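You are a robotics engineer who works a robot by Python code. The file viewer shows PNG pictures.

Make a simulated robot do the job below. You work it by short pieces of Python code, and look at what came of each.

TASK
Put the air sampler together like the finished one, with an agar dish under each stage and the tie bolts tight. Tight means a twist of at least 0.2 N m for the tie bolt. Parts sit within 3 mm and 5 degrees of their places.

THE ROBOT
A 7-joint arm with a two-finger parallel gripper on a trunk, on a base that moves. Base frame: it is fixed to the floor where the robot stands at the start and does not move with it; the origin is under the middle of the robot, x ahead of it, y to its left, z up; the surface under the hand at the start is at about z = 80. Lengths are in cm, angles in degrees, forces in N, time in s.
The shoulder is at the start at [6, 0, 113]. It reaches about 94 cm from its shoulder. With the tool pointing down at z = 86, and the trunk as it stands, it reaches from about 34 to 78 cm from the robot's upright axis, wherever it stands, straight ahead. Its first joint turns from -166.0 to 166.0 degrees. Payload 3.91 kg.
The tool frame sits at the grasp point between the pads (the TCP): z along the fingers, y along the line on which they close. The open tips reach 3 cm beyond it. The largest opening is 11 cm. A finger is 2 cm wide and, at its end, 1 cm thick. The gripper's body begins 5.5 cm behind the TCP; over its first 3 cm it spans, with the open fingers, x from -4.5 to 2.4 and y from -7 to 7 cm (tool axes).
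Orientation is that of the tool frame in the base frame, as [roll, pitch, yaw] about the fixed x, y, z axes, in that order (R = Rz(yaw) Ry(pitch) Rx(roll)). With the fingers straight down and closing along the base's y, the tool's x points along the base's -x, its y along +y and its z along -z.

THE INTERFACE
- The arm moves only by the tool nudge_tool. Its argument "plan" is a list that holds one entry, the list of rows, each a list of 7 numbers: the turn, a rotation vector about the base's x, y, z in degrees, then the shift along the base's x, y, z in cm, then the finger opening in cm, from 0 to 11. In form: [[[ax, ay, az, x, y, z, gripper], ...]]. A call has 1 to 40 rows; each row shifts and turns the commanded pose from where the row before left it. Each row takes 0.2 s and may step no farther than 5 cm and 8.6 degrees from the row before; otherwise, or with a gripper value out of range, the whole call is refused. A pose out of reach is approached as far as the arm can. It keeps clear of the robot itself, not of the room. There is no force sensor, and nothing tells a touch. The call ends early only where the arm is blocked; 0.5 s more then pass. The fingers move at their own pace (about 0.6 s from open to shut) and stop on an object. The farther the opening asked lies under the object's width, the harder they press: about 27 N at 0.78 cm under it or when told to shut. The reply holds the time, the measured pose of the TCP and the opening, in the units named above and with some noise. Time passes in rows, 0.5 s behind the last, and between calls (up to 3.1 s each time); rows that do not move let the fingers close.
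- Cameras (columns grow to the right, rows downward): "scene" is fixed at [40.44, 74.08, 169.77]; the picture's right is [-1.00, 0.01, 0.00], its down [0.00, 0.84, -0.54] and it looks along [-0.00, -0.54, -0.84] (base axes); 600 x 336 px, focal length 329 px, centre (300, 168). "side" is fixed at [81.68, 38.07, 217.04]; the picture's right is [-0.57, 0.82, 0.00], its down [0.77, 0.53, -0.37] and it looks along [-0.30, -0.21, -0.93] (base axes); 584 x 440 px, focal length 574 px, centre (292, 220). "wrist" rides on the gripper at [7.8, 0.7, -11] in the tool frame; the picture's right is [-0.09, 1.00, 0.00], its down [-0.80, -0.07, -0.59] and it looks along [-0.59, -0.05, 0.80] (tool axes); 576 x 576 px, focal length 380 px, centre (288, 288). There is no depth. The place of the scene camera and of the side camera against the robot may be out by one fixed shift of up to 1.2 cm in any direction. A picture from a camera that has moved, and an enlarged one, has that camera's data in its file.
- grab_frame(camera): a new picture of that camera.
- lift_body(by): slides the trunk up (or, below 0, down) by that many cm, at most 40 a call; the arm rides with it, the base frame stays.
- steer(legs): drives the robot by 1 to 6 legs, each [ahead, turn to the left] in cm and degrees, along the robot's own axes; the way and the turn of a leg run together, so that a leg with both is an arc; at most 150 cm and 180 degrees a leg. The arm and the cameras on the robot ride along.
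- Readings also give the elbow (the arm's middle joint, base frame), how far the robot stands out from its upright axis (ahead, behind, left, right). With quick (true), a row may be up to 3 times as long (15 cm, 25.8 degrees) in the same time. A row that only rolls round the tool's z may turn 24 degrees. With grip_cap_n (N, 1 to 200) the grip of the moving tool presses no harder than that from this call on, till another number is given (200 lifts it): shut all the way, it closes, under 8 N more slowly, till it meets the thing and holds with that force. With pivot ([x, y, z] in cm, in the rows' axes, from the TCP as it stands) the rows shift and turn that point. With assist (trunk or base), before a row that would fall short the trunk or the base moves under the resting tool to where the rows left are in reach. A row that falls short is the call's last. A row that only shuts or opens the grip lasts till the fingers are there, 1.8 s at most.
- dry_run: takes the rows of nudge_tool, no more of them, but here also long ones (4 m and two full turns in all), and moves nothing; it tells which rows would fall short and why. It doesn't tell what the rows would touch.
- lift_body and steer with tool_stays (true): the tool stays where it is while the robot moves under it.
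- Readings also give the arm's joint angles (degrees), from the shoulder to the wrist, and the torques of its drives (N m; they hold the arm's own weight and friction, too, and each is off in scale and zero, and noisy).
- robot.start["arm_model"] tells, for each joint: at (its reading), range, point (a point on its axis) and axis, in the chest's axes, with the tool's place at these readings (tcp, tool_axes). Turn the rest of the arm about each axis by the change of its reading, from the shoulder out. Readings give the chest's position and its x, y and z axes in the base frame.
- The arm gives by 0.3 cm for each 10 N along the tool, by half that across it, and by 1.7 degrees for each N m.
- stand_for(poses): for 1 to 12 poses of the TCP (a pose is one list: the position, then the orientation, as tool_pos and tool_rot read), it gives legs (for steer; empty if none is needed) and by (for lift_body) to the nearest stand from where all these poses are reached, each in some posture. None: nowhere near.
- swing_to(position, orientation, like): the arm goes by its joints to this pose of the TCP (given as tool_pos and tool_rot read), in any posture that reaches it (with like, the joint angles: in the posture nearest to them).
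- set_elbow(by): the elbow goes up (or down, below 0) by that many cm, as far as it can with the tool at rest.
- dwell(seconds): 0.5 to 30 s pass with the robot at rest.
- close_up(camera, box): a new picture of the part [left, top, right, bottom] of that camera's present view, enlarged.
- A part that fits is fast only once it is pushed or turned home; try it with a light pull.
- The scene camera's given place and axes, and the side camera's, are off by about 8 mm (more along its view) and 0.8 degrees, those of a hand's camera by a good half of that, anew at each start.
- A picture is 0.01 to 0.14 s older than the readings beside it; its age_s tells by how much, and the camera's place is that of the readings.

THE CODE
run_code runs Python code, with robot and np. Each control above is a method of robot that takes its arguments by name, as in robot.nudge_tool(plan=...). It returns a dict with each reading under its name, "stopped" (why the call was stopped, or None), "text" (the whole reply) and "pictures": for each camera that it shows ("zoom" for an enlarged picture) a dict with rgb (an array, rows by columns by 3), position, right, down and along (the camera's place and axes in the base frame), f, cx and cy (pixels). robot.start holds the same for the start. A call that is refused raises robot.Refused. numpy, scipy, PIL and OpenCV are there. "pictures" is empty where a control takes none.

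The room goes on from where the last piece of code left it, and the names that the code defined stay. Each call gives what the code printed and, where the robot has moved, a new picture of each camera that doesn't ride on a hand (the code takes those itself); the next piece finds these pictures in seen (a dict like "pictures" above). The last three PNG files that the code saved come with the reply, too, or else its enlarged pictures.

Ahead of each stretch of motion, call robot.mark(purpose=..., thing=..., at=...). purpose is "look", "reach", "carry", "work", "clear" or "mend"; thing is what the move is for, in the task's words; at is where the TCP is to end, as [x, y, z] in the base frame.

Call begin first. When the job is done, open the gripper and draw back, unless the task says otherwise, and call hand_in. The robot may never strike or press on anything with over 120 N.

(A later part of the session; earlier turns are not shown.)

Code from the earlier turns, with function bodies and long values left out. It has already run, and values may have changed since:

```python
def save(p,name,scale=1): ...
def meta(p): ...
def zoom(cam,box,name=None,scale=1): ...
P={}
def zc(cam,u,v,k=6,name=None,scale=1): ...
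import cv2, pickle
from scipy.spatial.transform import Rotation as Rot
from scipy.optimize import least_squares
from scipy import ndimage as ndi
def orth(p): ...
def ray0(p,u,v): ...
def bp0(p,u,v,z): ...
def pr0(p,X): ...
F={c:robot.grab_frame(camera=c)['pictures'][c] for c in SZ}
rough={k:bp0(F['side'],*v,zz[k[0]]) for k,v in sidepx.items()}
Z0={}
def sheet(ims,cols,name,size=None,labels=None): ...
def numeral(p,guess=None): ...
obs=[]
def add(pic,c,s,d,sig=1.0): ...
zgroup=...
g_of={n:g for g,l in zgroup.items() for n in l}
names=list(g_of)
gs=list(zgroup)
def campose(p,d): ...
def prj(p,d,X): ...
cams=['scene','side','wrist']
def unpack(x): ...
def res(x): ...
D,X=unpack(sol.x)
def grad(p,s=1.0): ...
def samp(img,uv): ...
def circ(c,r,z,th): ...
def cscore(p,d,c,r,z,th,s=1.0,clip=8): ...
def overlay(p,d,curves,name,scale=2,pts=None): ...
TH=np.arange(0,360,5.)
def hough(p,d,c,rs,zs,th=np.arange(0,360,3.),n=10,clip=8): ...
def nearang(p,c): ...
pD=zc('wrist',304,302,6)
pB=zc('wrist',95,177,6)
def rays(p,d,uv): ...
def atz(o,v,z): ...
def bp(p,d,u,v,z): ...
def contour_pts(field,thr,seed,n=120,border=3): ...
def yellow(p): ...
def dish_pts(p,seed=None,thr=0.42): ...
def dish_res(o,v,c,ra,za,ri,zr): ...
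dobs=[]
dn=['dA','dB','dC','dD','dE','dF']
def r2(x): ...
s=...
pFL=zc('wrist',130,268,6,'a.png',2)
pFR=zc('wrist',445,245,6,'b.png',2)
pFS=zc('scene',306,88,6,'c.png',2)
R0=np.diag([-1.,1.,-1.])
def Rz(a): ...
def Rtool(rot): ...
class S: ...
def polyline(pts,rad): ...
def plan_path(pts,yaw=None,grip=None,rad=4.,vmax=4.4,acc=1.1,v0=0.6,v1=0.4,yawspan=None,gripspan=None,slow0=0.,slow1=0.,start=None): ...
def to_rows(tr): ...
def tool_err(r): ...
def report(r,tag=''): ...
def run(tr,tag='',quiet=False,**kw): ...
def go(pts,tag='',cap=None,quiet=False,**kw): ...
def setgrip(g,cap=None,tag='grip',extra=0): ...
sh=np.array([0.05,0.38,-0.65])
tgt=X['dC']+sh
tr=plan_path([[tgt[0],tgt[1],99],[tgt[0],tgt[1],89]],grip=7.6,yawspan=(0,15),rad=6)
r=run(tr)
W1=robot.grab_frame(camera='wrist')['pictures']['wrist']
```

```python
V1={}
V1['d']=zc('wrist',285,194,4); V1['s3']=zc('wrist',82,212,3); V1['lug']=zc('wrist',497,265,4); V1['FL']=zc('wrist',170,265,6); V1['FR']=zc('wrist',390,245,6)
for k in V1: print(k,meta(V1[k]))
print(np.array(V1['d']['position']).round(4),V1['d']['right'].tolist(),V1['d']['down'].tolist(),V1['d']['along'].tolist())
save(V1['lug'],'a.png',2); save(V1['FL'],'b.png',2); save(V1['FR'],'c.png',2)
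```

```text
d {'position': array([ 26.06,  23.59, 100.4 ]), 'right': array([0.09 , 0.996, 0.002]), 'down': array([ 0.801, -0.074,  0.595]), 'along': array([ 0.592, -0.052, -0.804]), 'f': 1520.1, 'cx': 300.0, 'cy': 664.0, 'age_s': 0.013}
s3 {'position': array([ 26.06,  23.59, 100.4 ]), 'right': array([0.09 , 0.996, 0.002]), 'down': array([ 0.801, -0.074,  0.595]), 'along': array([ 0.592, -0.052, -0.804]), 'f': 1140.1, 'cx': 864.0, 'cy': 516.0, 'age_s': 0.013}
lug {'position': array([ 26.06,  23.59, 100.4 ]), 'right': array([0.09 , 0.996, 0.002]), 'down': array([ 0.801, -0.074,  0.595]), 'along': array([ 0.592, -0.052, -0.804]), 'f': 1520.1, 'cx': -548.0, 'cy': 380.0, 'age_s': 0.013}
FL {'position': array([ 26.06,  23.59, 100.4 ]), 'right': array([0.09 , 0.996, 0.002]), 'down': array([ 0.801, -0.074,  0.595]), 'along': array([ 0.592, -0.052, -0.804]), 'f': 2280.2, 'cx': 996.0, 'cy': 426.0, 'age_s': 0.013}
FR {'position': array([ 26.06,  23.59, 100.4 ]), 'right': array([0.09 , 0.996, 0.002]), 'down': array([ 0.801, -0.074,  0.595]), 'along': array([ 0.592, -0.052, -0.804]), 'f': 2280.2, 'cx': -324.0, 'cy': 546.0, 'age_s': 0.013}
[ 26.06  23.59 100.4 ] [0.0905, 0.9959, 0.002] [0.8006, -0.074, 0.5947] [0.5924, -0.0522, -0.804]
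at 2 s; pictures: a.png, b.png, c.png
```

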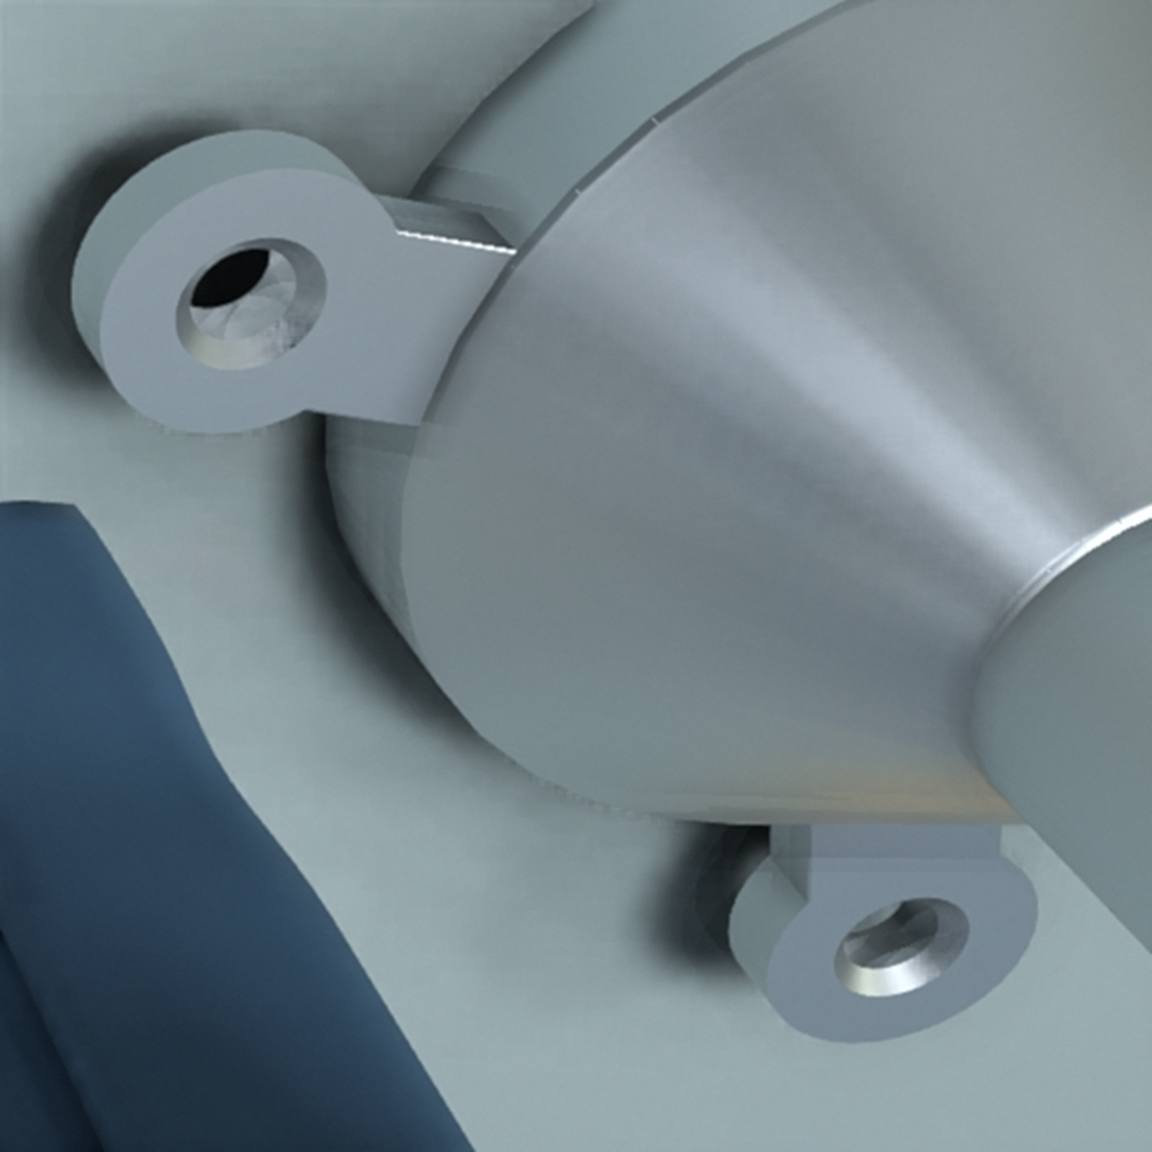

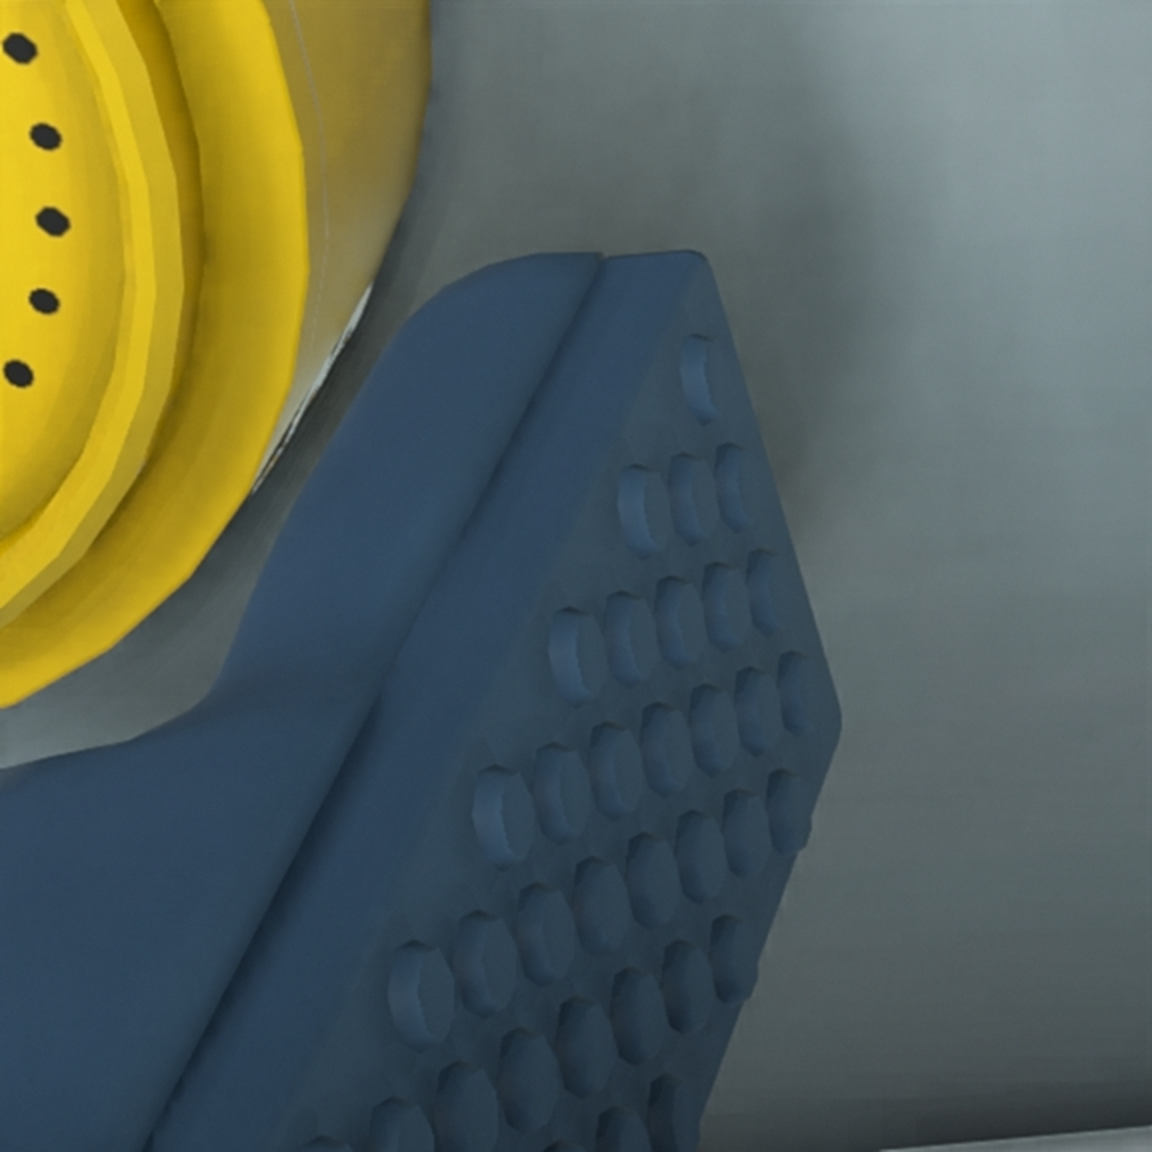

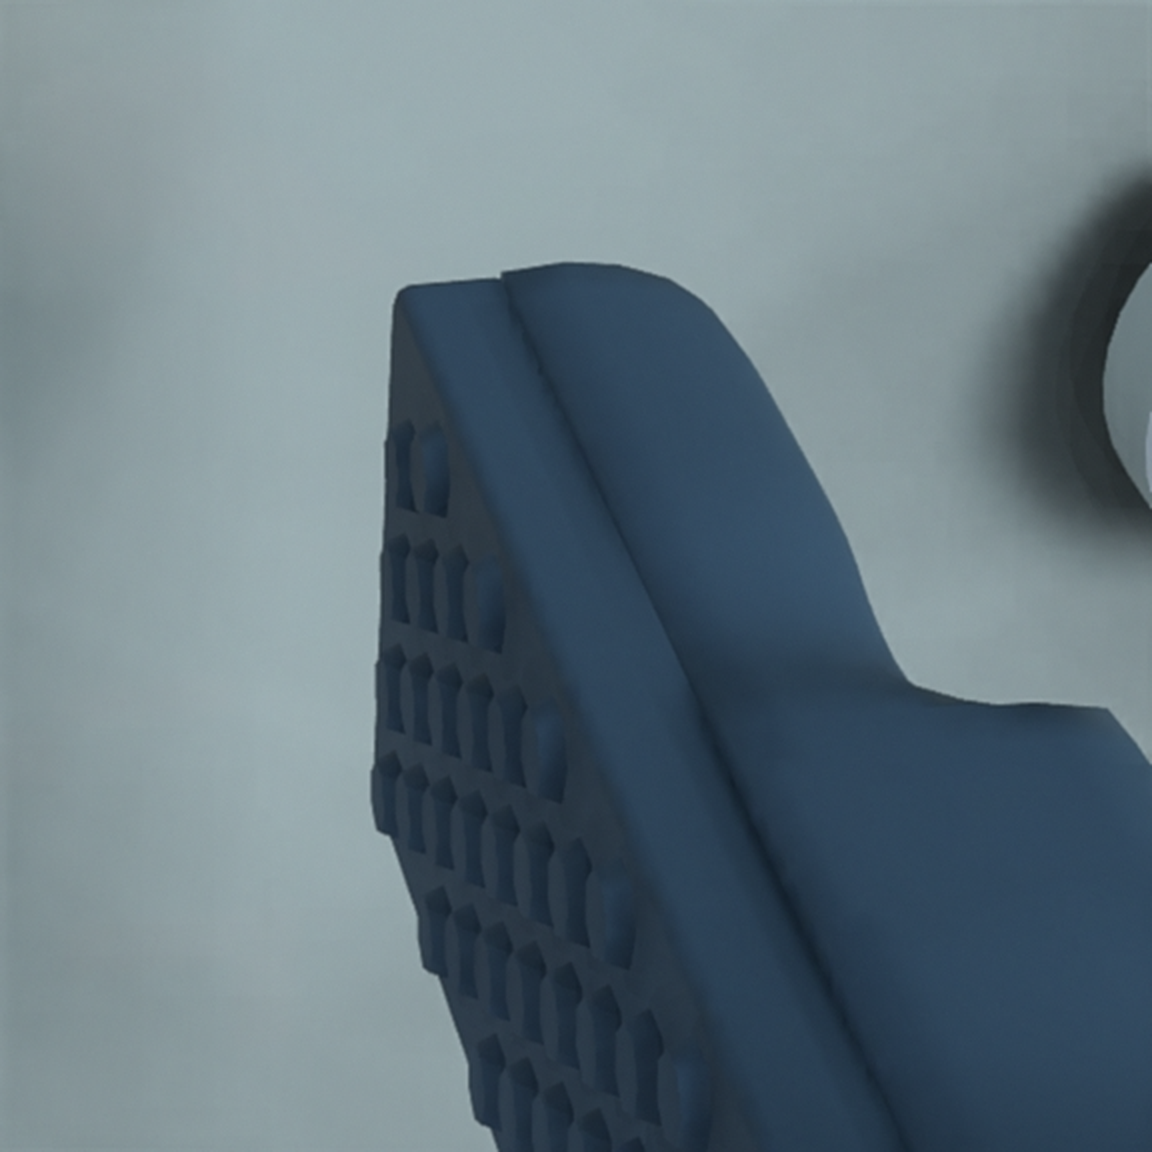

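```python
RM=R0.T@orth(F['wrist']); PM=np.array([7.84,0.69,-11.06])   # nominal mount in tool frame
def toolof(p):
    Rt=orth(p)@RM.T; return np.array(p['position'],float)-Rt@PM,Rt
print(toolof(F['wrist'])[0],toolof(W1)[0],Rot.from_matrix(toolof(W1)[1]@R0.T).as_rotvec(degrees=True))
def vkey(p): return 'v%.2f_%.2f_%.2f'%tuple(p['position'])
def pose(p,c,Q):
    R=orth(p) if '_R' not in p else p['_R']; p['_R']=R; o=np.array(p['position'],float); d=Q[c]
    if c=='wrist' and vkey(p) in Q:
        e=Q[vkey(p)]; E=Rot.from_rotvec(np.radians(e[:3])).as_matrix(); t=o-R@RM.T@PM
        o=t+e[3:]+E@(o-t); R=E@R
    return o+R@d[3:6],R@Rot.from_rotvec(np.radians(d[:3])).as_matrix()
def qrays(p,c,Q,uv):
    o,R=pose(p,c,Q); uv=np.asarray(uv,float)
    return o,np.stack([(uv[...,0]-p['cx'])/p['f'],(uv[...,1]-p['cy'])/p['f'],np.ones(uv.shape[:-1])],-1)@R.T
def qprj(p,c,Q,Xw):
    o,R=pose(p,c,Q); q=(np.asarray(Xw,float)-o)@R
    return np.stack([p['cx']+p['f']*q[...,0]/q[...,2],p['cy']+p['f']*q[...,1]/q[...,2]],-1)
def mount(Q):
    d=Q['wrist']; return PM+RM@d[3:6],RM@Rot.from_rotvec(np.radians(d[:3])).as_matrix()
def tprj(p,Q,Xt):
    o,R=mount(Q); q=(np.asarray(Xt,float)-o)@R
    return np.stack([p['cx']+p['f']*q[...,0]/q[...,2],p['cy']+p['f']*q[...,1]/q[...,2]],-1)
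def trays(p,Q,uv):
    o,R=mount(Q); uv=np.asarray(uv,float)
    return o,np.stack([(uv[...,0]-p['cx'])/p['f'],(uv[...,1]-p['cy'])/p['f'],np.ones(uv.shape[:-1])],-1)@R.T
def cyl_res(o,v,c,r,z0,z1):
    a=atz(o,v,z0)-c[:2]; b=atz(o,v,z1)-c[:2]; e=b-a; t=np.clip(-(a*e).sum(1)/((e*e).sum(1)+1e-12),0,1)
    return np.linalg.norm(a+e*t[:,None],axis=1)-r
def solve(Q,terms,free,loss='soft_l1',verbose=False):
    free=[k for k in free]; off=np.cumsum([0]+[np.size(Q[k]) for k in free])
    def unp(x):
        q=dict(Q)
        for i,k in enumerate(free): q[k]=x[off[i]:off[i+1]] if np.ndim(Q[k]) else x[off[i]]
        return q
    x0=np.concatenate([np.atleast_1d(Q[k]).astype(float) for k in free])
    class Tr(dict):
        def __getitem__(s,k): s.used.add(k); return dict.__getitem__(s,k)
    deps=[]; lens=[]
    for nm,f in terms:
        t=Tr(Q); t.used=set(); lens.append(len(np.atleast_1d(f(t)))); deps.append(t.used)
    ro=np.cumsum([0]+lens)
    def fun(x):
        q=unp(x); return np.concatenate([np.atleast_1d(f(q)) for _,f in terms])
    def jac(x):
        f0=fun(x); J=np.zeros((len(f0),len(x)))
        for i,k in enumerate(free):
            tt=[n for n in range(len(terms)) if k in deps[n]]
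            for j in range(off[i],off[i+1]):
                xx=x.copy(); xx[j]+=1e-5; q=unp(xx)
                for n in tt: J[ro[n]:ro[n+1],j]=(np.atleast_1d(terms[n][1](q))-f0[ro[n]:ro[n+1]])/1e-5
        return J
    s=least_squares(fun,x0,jac,loss=loss,f_scale=1.5,x_scale='jac',max_nfev=60)
    q=unp(s.x); C=np.linalg.pinv(s.jac.T@s.jac); sd=np.sqrt(np.diag(C))
    SD={k:sd[off[i]:off[i+1]] for i,k in enumerate(free)}
    rms={}
    for n,(nm,_) in enumerate(terms): rms[nm]=float(np.sqrt(np.mean(s.fun[ro[n]:ro[n+1]]**2)))
    return q,SD,rms
Q={c:D[c].copy() for c in cams}; terms=[]
Q['wrist'][3:]+=orth(F['wrist']).T@sh
for c in ['scene','side']: Q[c][3:]+=orth(F[c]).T@sh
for g in gs: Q['z_'+g]=X[zgroup[g][0]][2]+sh[2]
for n in names+dn: Q[n]=X[n][:2]+sh[:2]
Q.update(ra=2.55,za=0.5,ri=2.58,zr=1.2,zt=80.05,fe=0.06,fw=0.97,rs=3.5,hs=2.0)
def prior(k,m,s): terms.append(('prior '+k,lambda q:(np.atleast_1d(q[k])-m)/s))
def pt_term(n,c,p,u,v,s): terms.append((f'pt {n} {c} {len(terms)}',lambda q:(qprj(p,c,q,np.r_[q[n],q['z_'+g_of[n]]])-[u,v])/s))
def dish_term(k,c,p,uv,zk='zt'):
    px=np.linalg.norm(np.r_[Q[k],80]-p['position'])/p['f']
    terms.append((f'dish {k} {c} {len(terms)}',lambda q:dish_res(*qrays(p,c,q,uv),q[k],q['ra'],q[zk]+q['za'],q['ri'],q[zk]+q['zr'])/(px*2.0)))
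def finger_term(p,sg,gap,near,far=None):
    def f(q):
        y=sg*(gap/2+q['fe']); r=list(tprj(p,q,[q['fw'],y,3])-np.array(near)/2)
        if far is not None: r+=list(tprj(p,q,[-q['fw'],y,3])-np.array(far)/2)
        return np.array(r)/2.5
    terms.append((f'finger {len(terms)}',f))
def view(p):
    k=vkey(p)
    if k not in Q: Q[k]=np.zeros(6); prior(k,0,np.array([.08,.08,.08,.04,.04,.04]))
view(F['wrist']); view(W1)
for o in obs: pt_term(*o)
pt_term('lug1','wrist',V1['lug'],251/2,304/2,2); pt_term('lug2','wrist',V1['lug'],902/2,946/2,2)
for k,c,p,uv in dobs: dish_term(k,c,p,uv[::3])
dish_term('dC','wrist',V1['d'],dish_pts(V1['d'])[::3])
u,v=numeral(V1['s3']); print(u,v); pt_term('s3n','wrist',V1['s3'],u,v,1.0)
finger_term(pFL,-1,11.0,(696,257),(866,728)); finger_term(pFR,1,11.0,(262,240),(203,750))
finger_term(V1['FL'],-1,7.6,(703,250),(845,722)); finger_term(V1['FR'],1,7.6,(397,287))
for c in ['scene','side']: prior(c,0,np.array([.6,.6,.6,1,1,1.]))
prior('wrist',0,np.array([.4,.4,.4,.4,.4,.5])); prior('fe',0.07,0.03); prior('fw',0.97,0.03)
terms.append(('table',lambda q:(q['z_sn']-q['zt']-1.95)/0.02))
free=[k for k in Q if k not in('rs','hs')]
Q,SD,rms=solve(Q,terms,free)
for k in Q: print(k,np.round(Q[k],3),SD.get(k))
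print({k:round(v,2) for k,v in rms.items() if v>0.9}); print(mount(Q))
```

```text
[ 39.45  11.88 112.43] [33.898 22.896 89.339] [ 0.125 -0.004 -0.203]
231.89807211710104 325.536772581221
scene [ 0.218 -0.181  0.133 -0.491  0.68   0.266] [0.077 0.099 0.1   0.188 0.151 0.21 ]
side [-0.008  0.037  0.294  0.047  0.559  0.849] [0.088 0.106 0.108 0.263 0.231 0.287]
wrist [ 0.778 -0.233  0.399  0.415 -0.272  0.297] [0.101 0.106 0.068 0.032 0.03  0.083]
z_sn 82.186 [0.107]
z_pad 87.729 [0.104]
z_so 89.136 [0.103]
z_lug 81.594 [0.115]
z_ctop 86.54 [0.263]
z_cap 81.63 [0.277]
z_b 97.533 [0.159]
z_t 93.606 [0.182]
z_f 103.724 [0.129]
z_fcap 106.193 [0.157]
s1n [ 39.94  -21.302] [0.104 0.11 ]
s2n [41.479 -0.048] [0.073 0.058]
s3n [33.754 12.409] [0.057 0.039]
s4n [34.185 54.456] [0.094 0.094]
s5n [58.675 51.051] [0.112 0.097]
s6n [56.181  2.799] [0.094 0.065]
padM [47.498 15.492] [0.074 0.044]
padP [47.433 19.278] [0.074 0.044]
padX [50.737 17.446] [0.08  0.047]
soM [46.165 13.063] [0.073 0.044]
soP [46.017 21.649] [0.073 0.043]
soX [53.534 17.473] [0.085 0.05 ]
lug1 [36.361 32.151] [0.067 0.052]
lug2 [42.57  38.128] [0.08  0.067]
lug3 [34.266 40.517] [0.096 0.088]
ctop [37.743 36.924] [0.109 0.088]
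cap [51.593 29.753] [0.108 0.093]
b1 [ 72.998 -17.535] [0.155 0.161]
b2 [ 72.901 -11.069] [0.149 0.148]
b3 [72.806 -4.59 ] [0.145 0.137]
t1 [72.724  1.884] [0.141 0.131]
t2 [72.594  7.323] [0.138 0.123]
t3 [72.511 12.814] [0.143 0.117]
fX [76.403 26.039] [0.14  0.106]
fM [68.528 22.511] [0.124 0.097]
fP [69.38  31.067] [0.127 0.097]
fcap [71.423 26.531] [0.132 0.107]
dA [ 35.254 -11.247] [0.081 0.082]
dB [ 44.334 -10.115] [0.087 0.082]
dC [33.814 23.126] [0.057 0.035]
dD [64.496 12.119] [0.107 0.068]
dE [51.451 38.697] [0.087 0.069]
dF [47.945 52.19 ] [0.1   0.093]
ra 2.548 [0.009]
za 0.556 [0.037]
ri 2.563 [0.01]
zr 1.251 [0.039]
zt 80.236 [0.109]
fe 0.092 [0.026]
fw 0.971 [0.009]
rs 3.5 None
hs 2.0 None
v31.61_12.57_123.49 [-0.01   0.027 -0.054 -0.016  0.001  0.011] [0.07  0.08  0.074 0.034 0.033 0.039]
v26.06_23.59_100.40 [-0.011 -0.009  0.081  0.015 -0.002 -0.009] [0.074 0.078 0.082 0.034 0.033 0.039]
{'pt soP side 32': 2.08, 'prior wrist': 1.08}
(array([  7.846,   1.107, -10.66 ]), array([[-0.095, -0.808, -0.581],
       [ 0.995, -0.077, -0.055],
       [-0.001, -0.584,  0.812]]))
at 2 s; pictures: none, as the robot has not moved
```

```python
def wpose(tag=''):
    p=robot.grab_frame(camera='wrist')['pictures']['wrist']; t,Rt=toolof(p)
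    e=Rot.from_matrix(Rt@(Rz(S.yaw)@R0).T).as_rotvec(degrees=True)
    print(tag,'cam-implied tool',t.round(2),'err',(t-S.pos).round(2),e.round(2)); return p
r=go([[33.81,23.13,83.66]],vmax=2,acc=.5,v1=.3)
p=wpose(); save(p,'a.png',1.5)
pz=zc('scene',322,178,6,'b.png',1.5)
```

```text
t=4.0 cmd [33.81 23.13 83.66] yaw 0.0 | err [ 0.12 -0.13  0.08] [0.1 0.  0. ] gap 7.62 stop None 
   q [-37.6, 42.3, 2.2, 131.2, -12.6, 6.5, 51.7] tq [-0.28, -17.46, 0.39, -1.9, -0.08, 0.03, -0.02]
 cam-implied tool [33.98 23.05 83.61] err [ 0.17 -0.08 -0.05] [ 0.15  0.08 -0.07]
at 4 s; pictures: scene, side, a.png, b.png
```

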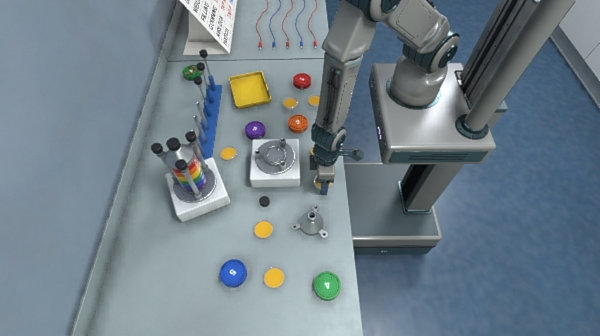

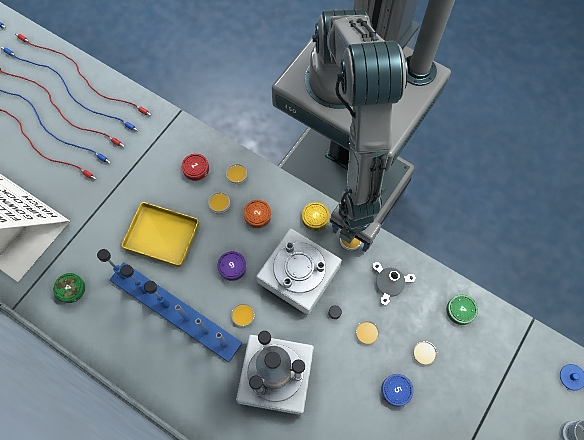

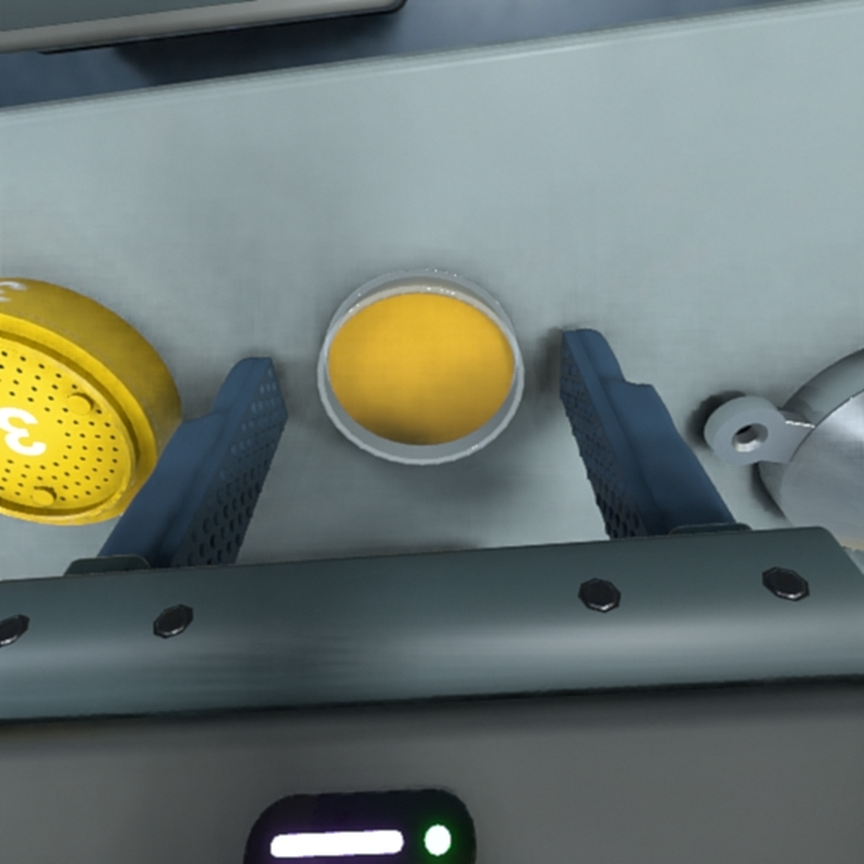

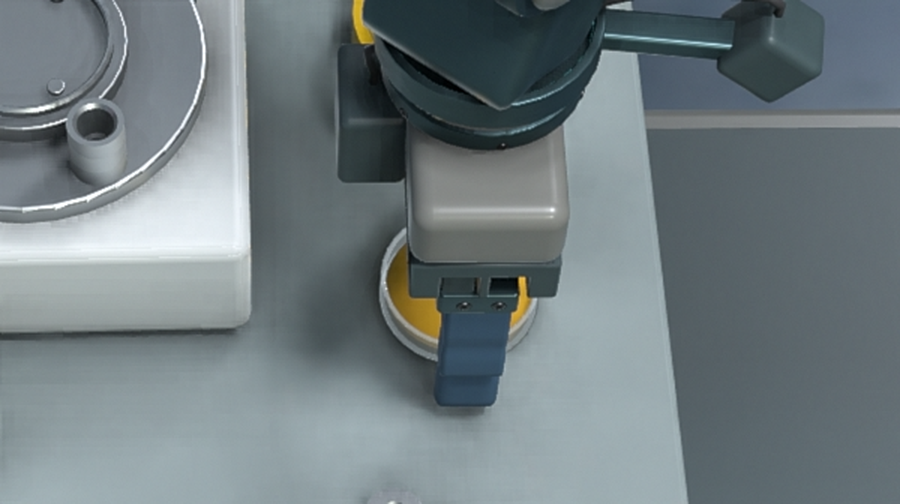

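```python
def dish_in_tool(p,Q,uv=None):
    uv=dish_pts(p) if uv is None else uv
    o,v=trays(p,Q,uv)
    s=least_squares(lambda x:dish_res(o,v,x,Q['ra'],x[2]-Q['za'],Q['ri'],x[2]-Q['zr']),[0,0,3.4],loss='soft_l1',f_scale=.01)
    return s.x,np.abs(s.fun).mean()
pz=zc('wrist',281,245,3.5); print('dish in tool (x,y,bottom z)',dish_in_tool(pz,Q))
view(pz); dish_term('dC','wrist',pz,dish_pts(pz)[::3])
pl=zc('wrist',500,290,6)
def refit_circle(p,c,Q,cen,r,z,th=np.arange(0,360,6.),win=6,s=1.0,pol=0):
    gx,gy=grad(p,s); uv=qprj(p,c,Q,circ(cen,r,z,th)); t=qprj(p,c,Q,circ(cen,r+.01,z,th))-uv
    tt=qprj(p,c,Q,circ(cen,r,z,th+.5))-uv; tt/=np.linalg.norm(tt,axis=1)[:,None]; n=np.c_[tt[:,1],-tt[:,0]]; n*=np.sign((n*t).sum(1))[:,None]
    ts=np.arange(-win,win+.01,.25); pts=uv[:,None]+n[:,None]*ts[None,:,None]
    g=samp(gx,pts)*n[:,None,0:1]+samp(gy,pts)*n[:,None,1:2]
    g=np.linalg.norm(g,axis=-1) if pol==0 else np.maximum(pol*g.sum(-1),0)
    g=g*np.exp(-(ts/win)**2)[None]
    i=g.argmax(1); ok=(i>0)&(i<len(ts)-1)&(g.max(1)>1.5)
    return pts[np.arange(len(th)),i][ok]
save(pl,'a.png',2)
Q,SD,rms=solve(Q,terms,[k for k in Q if k not in('rs','hs')])
for k in Q:
    if k[0] in 'vz' or k in('wrist','ra','ri','dC','padM','padP','padX'): print(k,np.round(Q[k],3),SD.get(k))
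print('dish in tool',dish_in_tool(pz,Q))
```

```text
dish in tool (x,y,bottom z) (array([0.076, 0.075, 3.633]), np.float64(0.004435441117568458))
wrist [ 0.719 -0.267  0.406  0.425 -0.288  0.298] [0.102 0.103 0.067 0.031 0.031 0.082]
z_sn 82.009 [0.125]
z_pad 87.571 [0.118]
z_so 88.984 [0.117]
z_lug 81.41 [0.134]
z_ctop 86.381 [0.27]
z_cap 81.449 [0.285]
z_b 97.42 [0.164]
z_t 93.477 [0.189]
z_f 103.645 [0.134]
z_fcap 106.124 [0.16]
padM [47.606 15.468] [0.077 0.043]
padP [47.543 19.269] [0.077 0.041]
padX [50.861 17.427] [0.084 0.045]
dC [33.872 23.137] [0.056 0.028]
ra 2.561 [0.009]
za 0.536 [0.036]
ri 2.571 [0.01]
zr 1.237 [0.038]
zt 80.059 [0.127]
v31.61_12.57_123.49 [-0.006  0.051 -0.064  0.01  -0.02   0.002] [0.069 0.085 0.076 0.033 0.034 0.038]
v26.06_23.59_100.40 [-0.002  0.002  0.076  0.031  0.014 -0.104] [0.073 0.077 0.081 0.032 0.028 0.062]
v26.16_23.72_94.68 [-0.01  -0.034  0.    -0.049  0.004  0.097] [0.078 0.083 0.08  0.035 0.028 0.072]
dish in tool (array([0.047, 0.072, 3.67 ]), np.float64(0.0037579580890713857))
at 4 s; pictures: a.png
```

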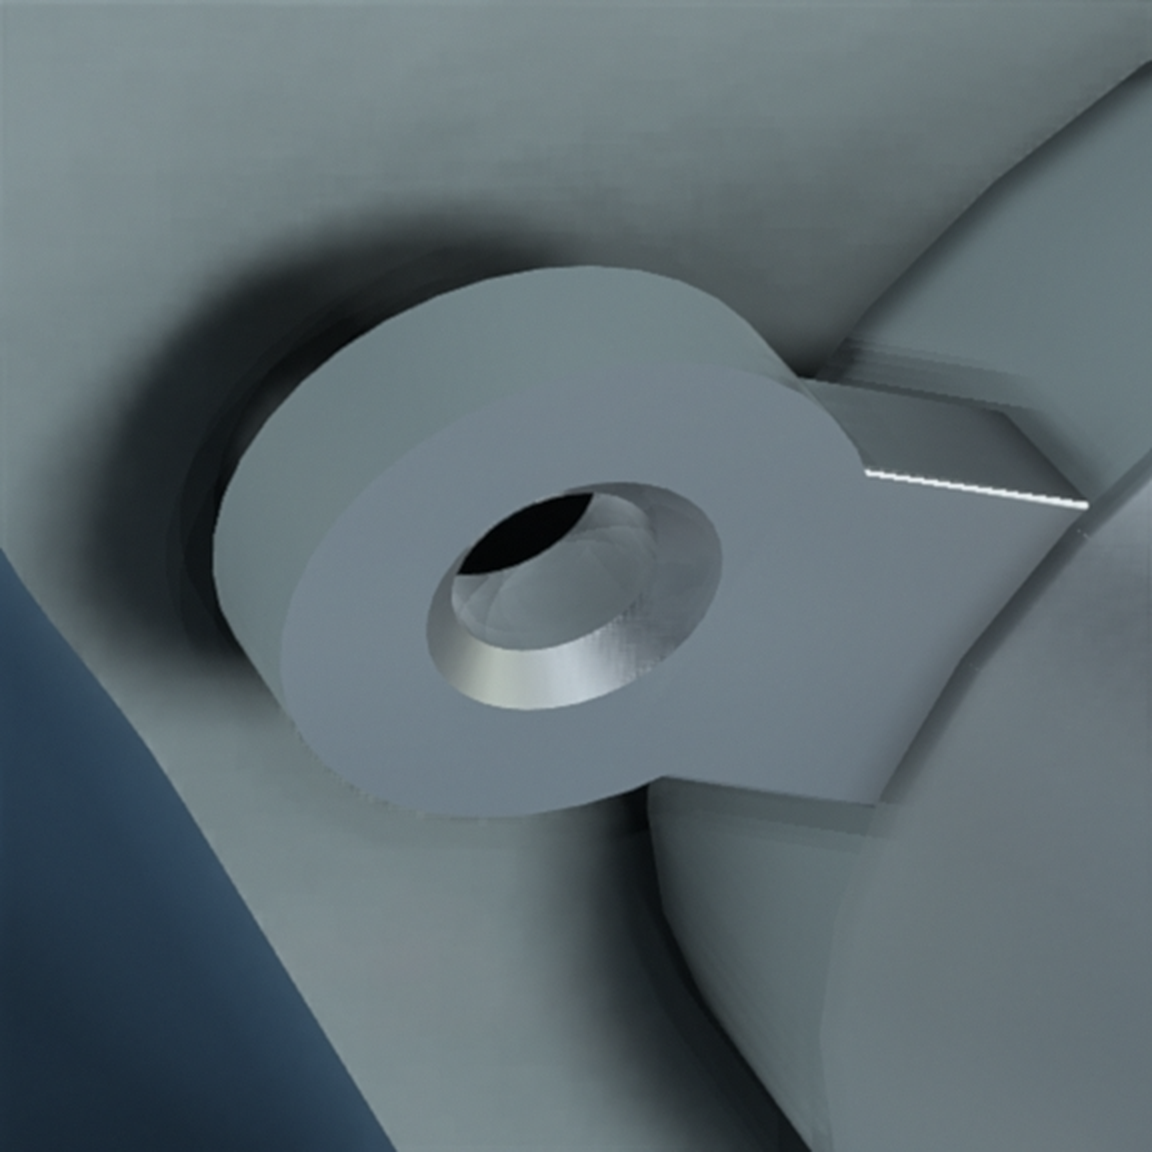

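```python
tr=np.array([[*S.pos,0,7.6],[S.pos[0],S.pos[1],83.48,0,6.4],[S.pos[0],S.pos[1],83.48,0,0]])
r=run(tr,'grip',grip_cap_n=10)
pz=zc('wrist',281,245,3.5,'a.png',1.5); print('dish in tool',dish_in_tool(pz,Q)); print(toolof(pz)[0])
```

```text
grip t=6.5 cmd [33.81 23.13 83.48] yaw 0.0 | err [0.11 0.1  0.  ] [ 0.1  0.1 -0. ] gap 5.36 stop None 
   q [-37.9, 42.7, 2.1, 130.9, -12.5, 6.5, 51.7] tq [-1.13, -17.33, 0.13, -2.04, 0.04, 0.06, 0.07]
dish in tool (array([ 0.035, -0.   ,  3.458]), np.float64(0.003015722854912676))
[33.9   23.23  83.603]
at 6 s; pictures: scene, side, a.png
```

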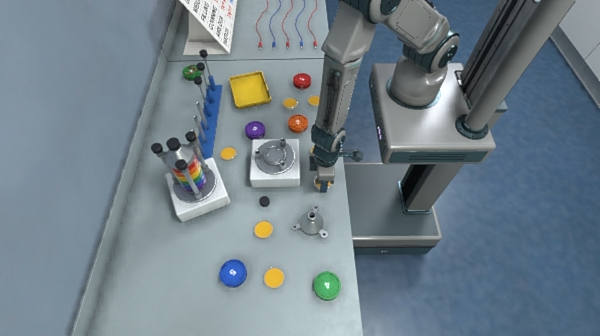

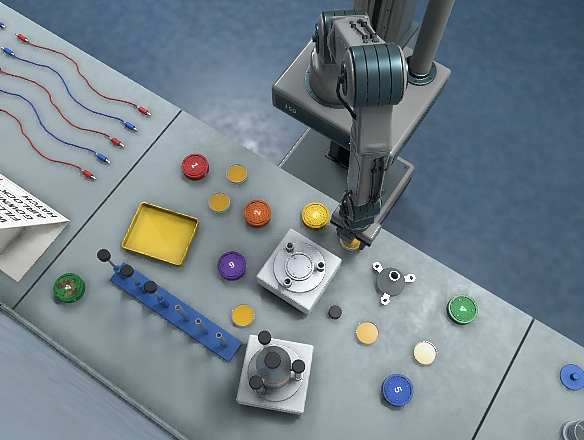

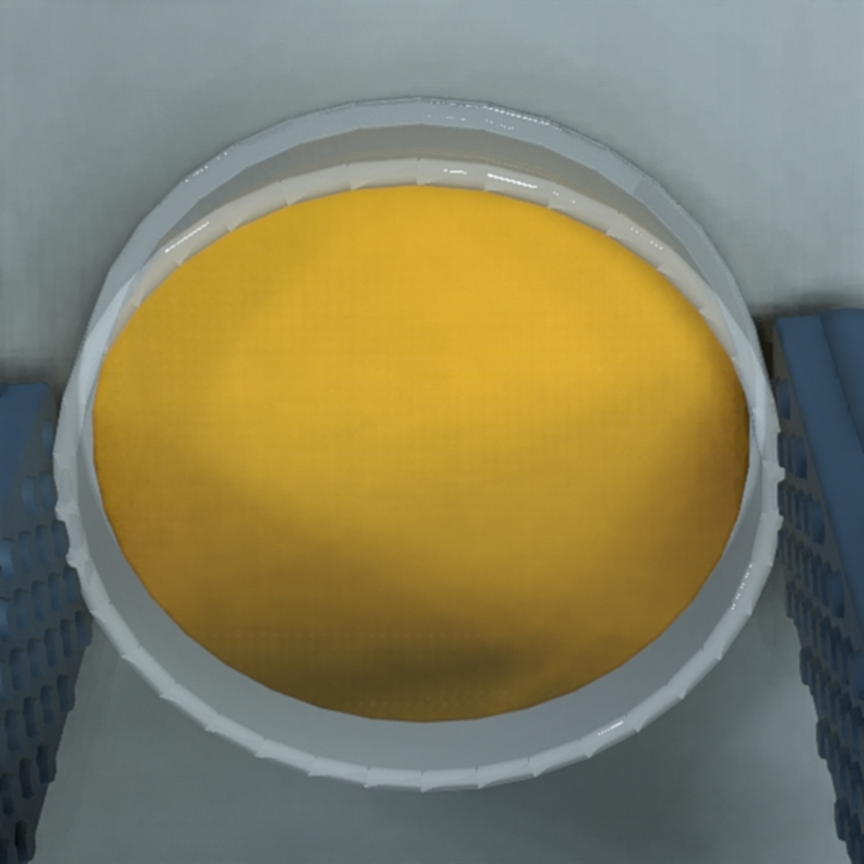

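```python
cb=(Q['padM']+Q['padP']+Q['padX']+Q['soM']+Q['soP']+Q['soX'])/6
ang=lambda v:np.degrees(np.arctan2(v[1],v[0]))
print(cb,[ang(Q[k]-cb) for k in ('soX','soP','soM')],[np.linalg.norm(Q[k]-cb) for k in ('soX','soP','soM')])
robot.mark(purpose='carry',thing='agar dish',at=[float(cb[0]),float(cb[1]),91.0])
r=go([[S.pos[0],S.pos[1],96],[cb[0],cb[1],96],[cb[0],cb[1],92.6]],rad=[5,2.5],vmax=3.5,acc=.8,v1=.3)
p=wpose(); save(p,'a.png',2)
pz=zc('wrist',281,245,3.5); print('dish in tool',dish_in_tool(pz,Q))
```

```text
[48.678 17.383] [np.float64(0.8128559461930445), np.float64(120.92522696630408), np.float64(-118.99171282705066)] [np.float64(4.992941823978184), np.float64(4.975574332486745), np.float64(4.977562136257541)]
 t=9.9 cmd [48.68 17.38 92.6 ] yaw 0.0 | err [-0.02  0.16 -0.02] [0.1 0.  0.1] gap 5.36 stop None 
   q [-15.7, 36.2, 8.0, 114.1, -9.3, 30.2, 30.2] tq [-0.55, -19.06, 0.76, -5.26, -0.04, -0.05, 0.01]
 cam-implied tool [48.81 17.54 92.61] err [0.13 0.16 0.01] [0.04 0.02 0.09]
dish in tool (array([0.034, 0.   , 3.454]), np.float64(0.0027454579617883965))
at 10 s; pictures: scene, side, a.png
```

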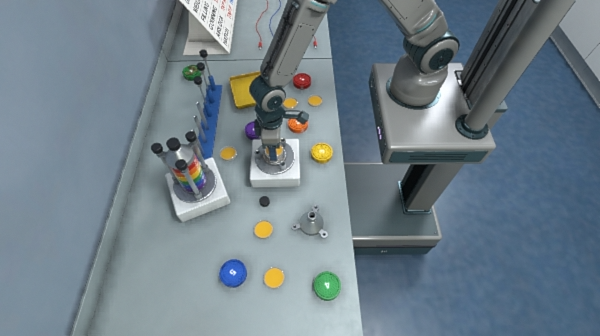

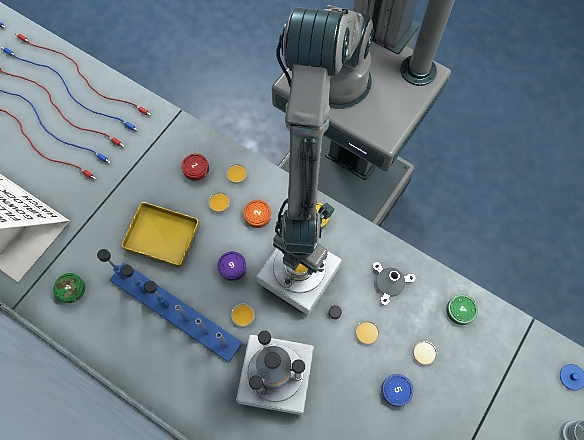

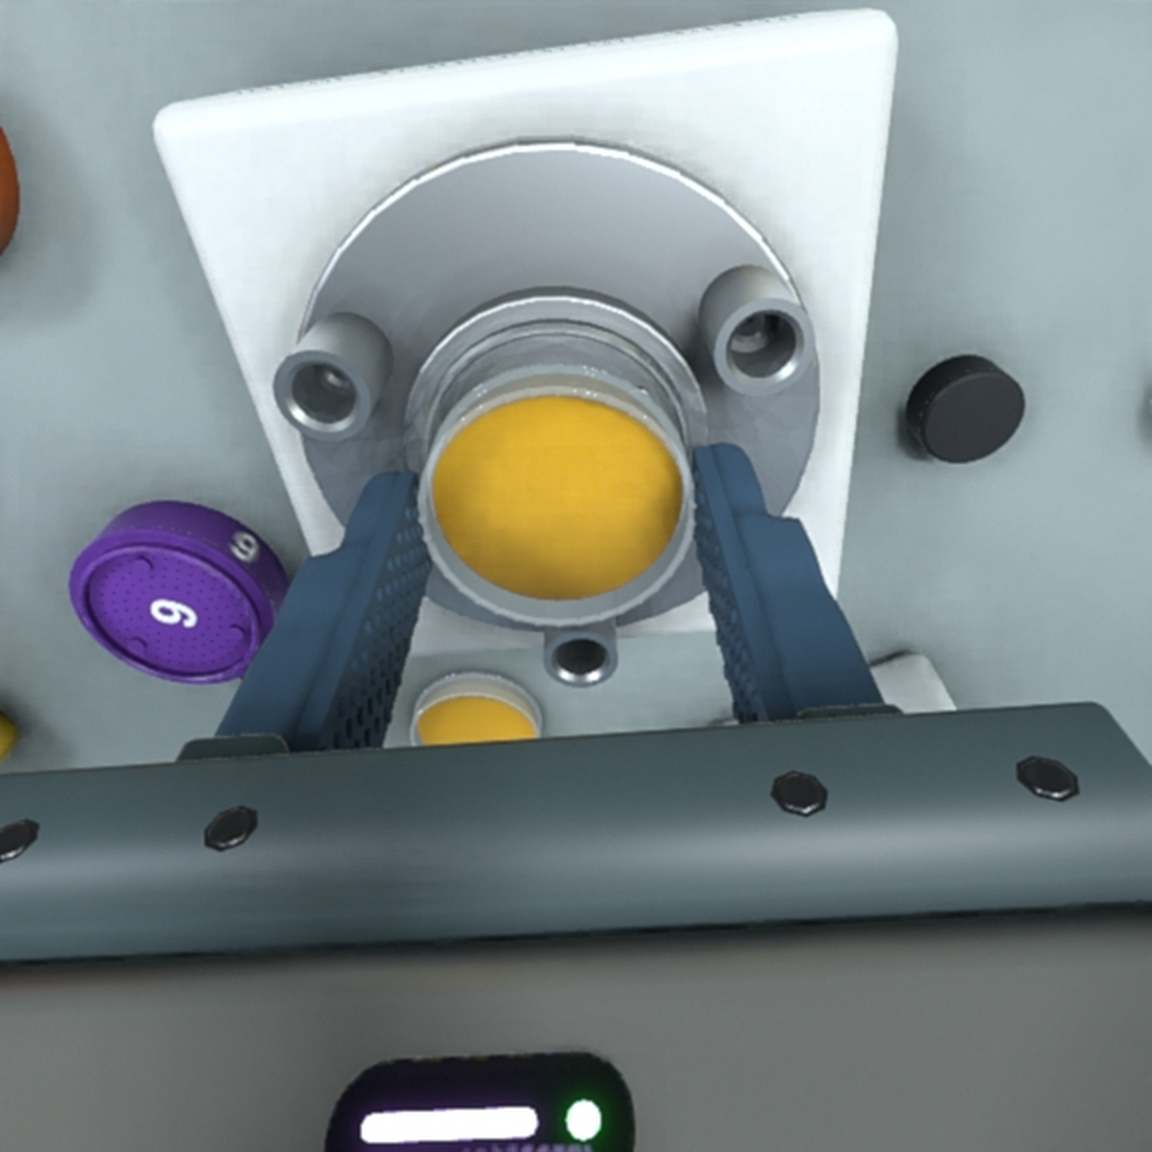

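```python
from scipy.optimize import minimize
def edge_score(p,uv,uv2,s=1.0,clip=10):
    gx,gy=grad(p,s); t=uv2-uv; t/=np.linalg.norm(t,axis=1)[:,None]+1e-12
    g=samp(gx,uv)*t[:,1:2]-samp(gy,uv)*t[:,0:1]
    return np.tanh(np.linalg.norm(g,axis=1)/clip).mean()
def fit_rings(p,c,Q,cen,rings,search=.3,th=np.arange(0,360,5.),step=None,clip=10,prjf=None):
    # rings: list of (r,z[,th]); returns best centre
    prjf=prjf or (lambda Xw:qprj(p,c,Q,Xw))
    def sc(xy,s):
        t=0
        for rg in rings:
            a=rg[2] if len(rg)>2 else th
            t+=edge_score(p,prjf(circ(xy,rg[0],rg[1],a)),prjf(circ(xy,rg[0],rg[1],a+.5)),s,clip/s)
        return t/len(rings)
    z=rings[0][1]; pxs=np.linalg.norm(prjf(np.r_[cen[0]+.1,cen[1],z])-prjf(np.r_[cen[0],cen[1],z]))/.1
    s1=max(1.5,min(4.,pxs*0.03)); step=step or max(1.2*s1/pxs,search/12)
    g=np.arange(-search,search+1e-9,step); best=max(((sc(np.array(cen[:2])+[a,b],s1),a,b) for a in g for b in g))
    xy=np.array(cen[:2])+best[1:]
    for s in (s1,1.2):
        o=minimize(lambda x:-sc(x,s),xy,method='Nelder-Mead',options=dict(xatol=1e-3,fatol=1e-4,initial_simplex=[xy,xy+[step/2,0],xy+[0,step/2]])); xy=o.x
    return xy,-o.fun
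def zw(Xw,k=6,cam='wrist',name=None,scale=1):
    p=robot.grab_frame(camera=cam)['pictures'][cam]; u,v=qprj(p,cam,Q,Xw); return zc(cam,u,v,k,name,scale)
def zws(Xs,k=6,cam='wrist'):
    p=robot.grab_frame(camera=cam)['pictures'][cam]; return [zc(cam,*qprj(p,cam,Q,Xw),k) for Xw in Xs]
def qover(p,c,Q,curves,scale=1,prjf=None):
    prjf=prjf or (lambda Xw:qprj(p,c,Q,Xw))
    im=cv2.resize(p['rgb'].astype('uint8'),None,fx=scale,fy=scale,interpolation=cv2.INTER_CUBIC)
    cols=[(255,0,0),(0,255,0),(0,255,255),(255,0,255),(255,255,0),(0,0,255),(255,128,0)]
    for i,C in enumerate(curves):
        for u,v in prjf(C)*scale-.5:
            if abs(u)<5000 and abs(v)<5000: cv2.circle(im,(int(u*16),int(v*16)),18,cols[i%7],-1,cv2.LINE_AA,4)
    return im
so=['soM','soP','soX']
V4=dict(zip(so,zws([np.r_[Q[k],Q['z_so']] for k in so])))
ims=[]; SOB={}
for k in so:
    p=V4[k]; z=Q['z_so']; xy,sc=fit_rings(p,'wrist',Q,Q[k],[(.745,z),(.955,z)]); print(k,xy-Q[k],sc); SOB[k]=qprj(p,'wrist',Q,np.r_[xy,z])
    ims.append(qover(p,'wrist',Q,[circ(xy,.745,z,TH),circ(xy,.955,z,TH)]))
ims.append(zc('wrist',280,170,4)['rgb'])
sheet(ims,2,'a.png')
```

```text
soM [0.101 0.062] 0.7719053813917471
soP [0.095 0.114] 0.8583217430667773
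soX [0.134 0.107] 0.8300654179837225
at 10 s; pictures: a.png
```

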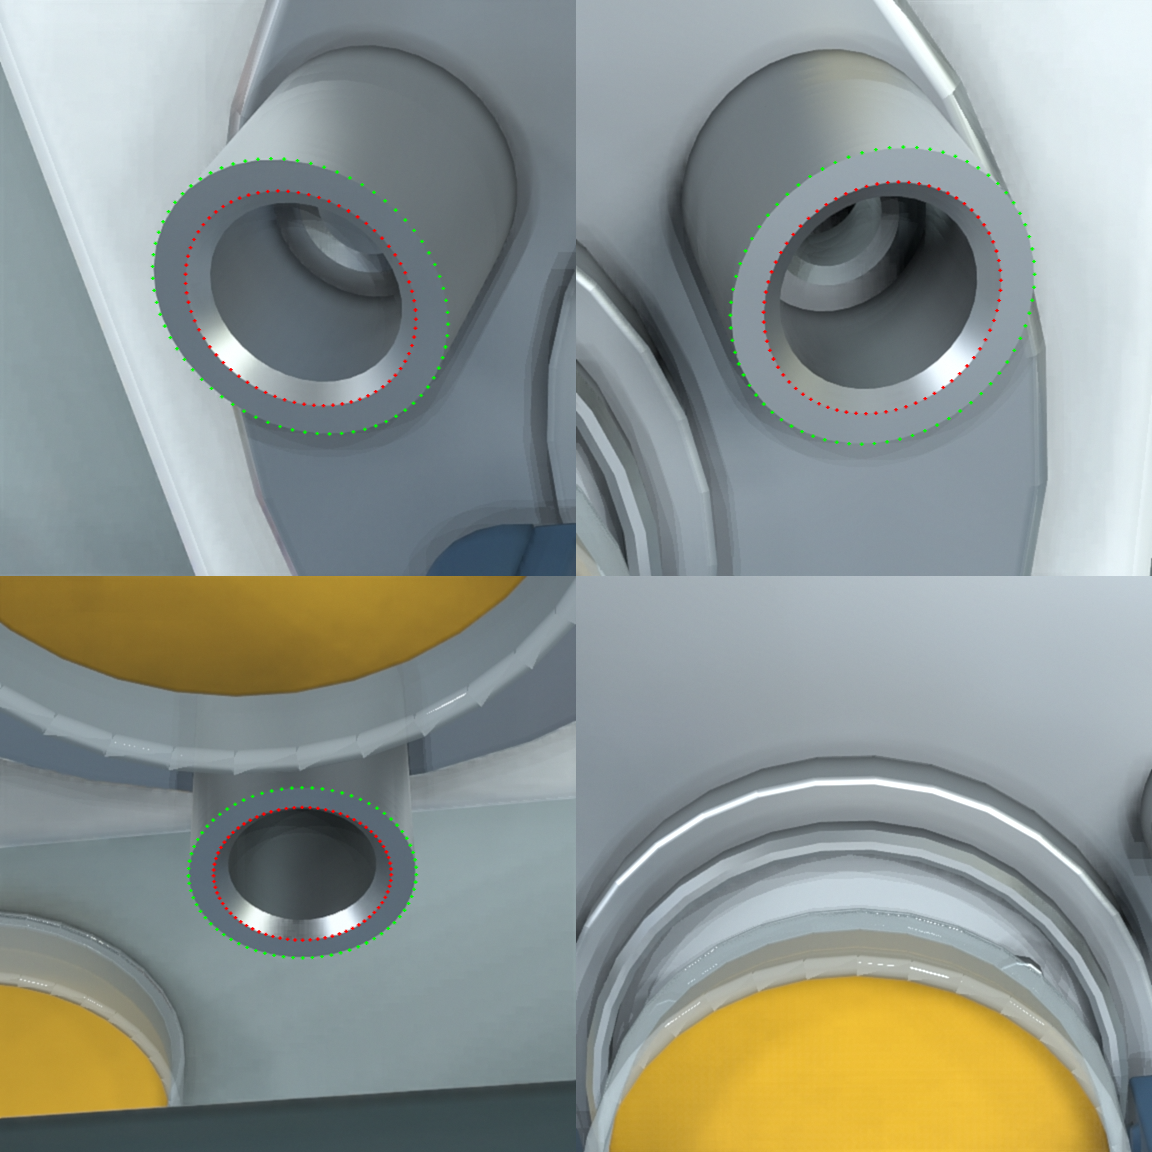

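```python
def drop(pref):
    terms[:]=[t for t in terms if not t[0].startswith(pref)]
def view(p,r=None):
    r=r or S.last; k=vkey(p); t,Rt=toolof(p)
    m=np.r_[0.5*Rot.from_matrix(Rtool(r['tool_rot'])@Rt.T).as_rotvec(degrees=True),0.7*(np.array(r['tool_pos'])-t)]
    drop('prior '+k); Q[k]=Q.get(k,m.copy()); prior(k,m,np.array([.06,.06,.06,.045,.045,.045]))
    return k
vs=[k for k in Q if k[0]=='v']; print(vs,len(S.log))
view(F['wrist'],robot.start); view(W1,S.log[0][3])
pv2=dict(V1['d']); 
# third view (at the dish, before closing)
k3=vs[2]; drop('prior '+k3); prior(k3,np.r_[-0.025,-0.04,0.035,0.7*np.array([-0.05,-0.05,0.13])],np.array([.06,.06,.06,.045,.045,.045]))
view(V4['soM'])
for k in so: drop('pt '+k); 
for k in so:
    pt_term(k,'wrist',V4[k],*SOB[k],0.7)
    for c,p in (('wrist',P['w_base']),('scene',P['s_base']),('side',P['d_base6'])):
        z=Q['z_so']; xy,sc=fit_rings(p,c,Q,Q[k],[(.745,z),(.955,z)],search=.15); print(k,c,xy-Q[k],round(sc,2))
        pt_term(k,c,p,*qprj(p,c,Q,np.r_[xy,z]),0.4)
p6=zc('wrist',90,297,4); u,v=numeral(p6); pt_term('s6n','wrist',p6,u,v,0.8); print(u,v,qprj(p6,'wrist',Q,np.r_[Q['s6n'],Q['z_sn']]))
Q.update(cb=cb.copy(),psi=0.9,Rso=5.0,Rpad=2.2)
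def un(a): return np.array([np.cos(np.radians(a)),np.sin(np.radians(a))])
terms.append(('struct',lambda q:np.concatenate([(q['so'+k]-q['cb']-q['Rso']*un(q['psi']+a))/.002 for k,a in (('X',0),('P',120),('M',240))]+[(q['pad'+k]-q['cb']-q['Rpad']*un(q['psi']+a))/.005 for k,a in (('X',0),('P',120),('M',240))])))
Q,SD,rms=solve(Q,terms,[k for k in Q if k not in('rs','hs')])
for k in Q:
    if k[0] in 'vz' or k in('wrist','ra','ri','cb','psi','Rso','Rpad','fe'): print(k,np.round(Q[k],3),SD.get(k))
print({k:round(v,2) for k,v in rms.items() if v>0.9})
def tool_est(p,Q):
    t,Rt=toolof(p); e=Q[vkey(p)]; return t+e[3:],Rot.from_rotvec(np.radians(e[:3])).as_matrix()@Rt
t,Rt=tool_est(V4['soM'],Q); dt,_=dish_in_tool(pz,Q); print('tool',t,'cmd',S.pos,'dish in tool',dt,'dish world',t+Rt@dt,'target',Q['cb'],Q['z_pad'])
```

```text
['v31.61_12.57_123.49', 'v26.06_23.59_100.40', 'v26.16_23.72_94.68'] 4
soM wrist [0.014 0.   ] 0.92
soM scene [-0.042 -0.003] 0.94
soM side [0.053 0.171] 0.78
soP wrist [0.009 0.035] 0.88
soP scene [0.01  0.031] 0.9
soP side [0.142 0.189] 0.85
soX wrist [0.021 0.026] 0.91
soX scene [-0.021  0.042] 0.84
soX side [0.013 0.025] 0.94
274.19813614262563 325.6195299837925 [270.279 326.147]
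wrist [ 0.709 -0.256  0.383  0.422 -0.291  0.298] [0.064 0.084 0.065 0.025 0.021 0.082]
z_sn 82.048 [0.092]
z_pad 87.593 [0.09]
z_so 89.026 [0.085]
z_lug 81.457 [0.101]
z_ctop 86.413 [0.258]
z_cap 81.487 [0.272]
z_b 97.429 [0.153]
z_t 93.485 [0.178]
z_f 103.617 [0.122]
z_fcap 106.091 [0.152]
ra 2.558 [0.008]
za 0.546 [0.035]
ri 2.565 [0.009]
zr 1.237 [0.038]
zt 80.098 [0.094]
fe 0.091 [0.026]
v31.61_12.57_123.49 [-0.009  0.021 -0.009  0.015  0.003 -0.012] [0.05  0.052 0.044 0.03  0.032 0.039]
v26.06_23.59_100.40 [ 0.035  0.009  0.141  0.056 -0.002 -0.102] [0.056 0.059 0.057 0.028 0.029 0.033]
v26.16_23.72_94.68 [-0.027 -0.054  0.035 -0.04  -0.005  0.137] [0.059 0.06  0.06  0.029 0.029 0.039]
v40.97_18.21_103.67 [ 0.025 -0.017 -0.003 -0.077 -0.053 -0.019] [0.052 0.052 0.047 0.031 0.032 0.03 ]
cb [48.686 17.426] [0.06  0.032]
psi 1.002 [0.095]
Rso 4.988 [0.011]
Rpad 2.192 [0.014]
{'pt padM side 28': 0.92, 'pt padX side 30': 1.03, 'prior wrist': 1.04, 'pt soM scene 89': 1.19, 'pt soM side 90': 6.64, 'pt soP side 94': 8.6, 'pt soX scene 97': 0.91, 'pt soX side 98': 1.51}
tool [48.729 17.488 92.587] cmd [48.678 17.383 92.6  ] dish in tool [0.045 0.002 3.446] dish world [48.683 17.493 89.141] target [48.686 17.426] 87.59271932627931
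at 10 s; pictures: 114_zoom.png
```

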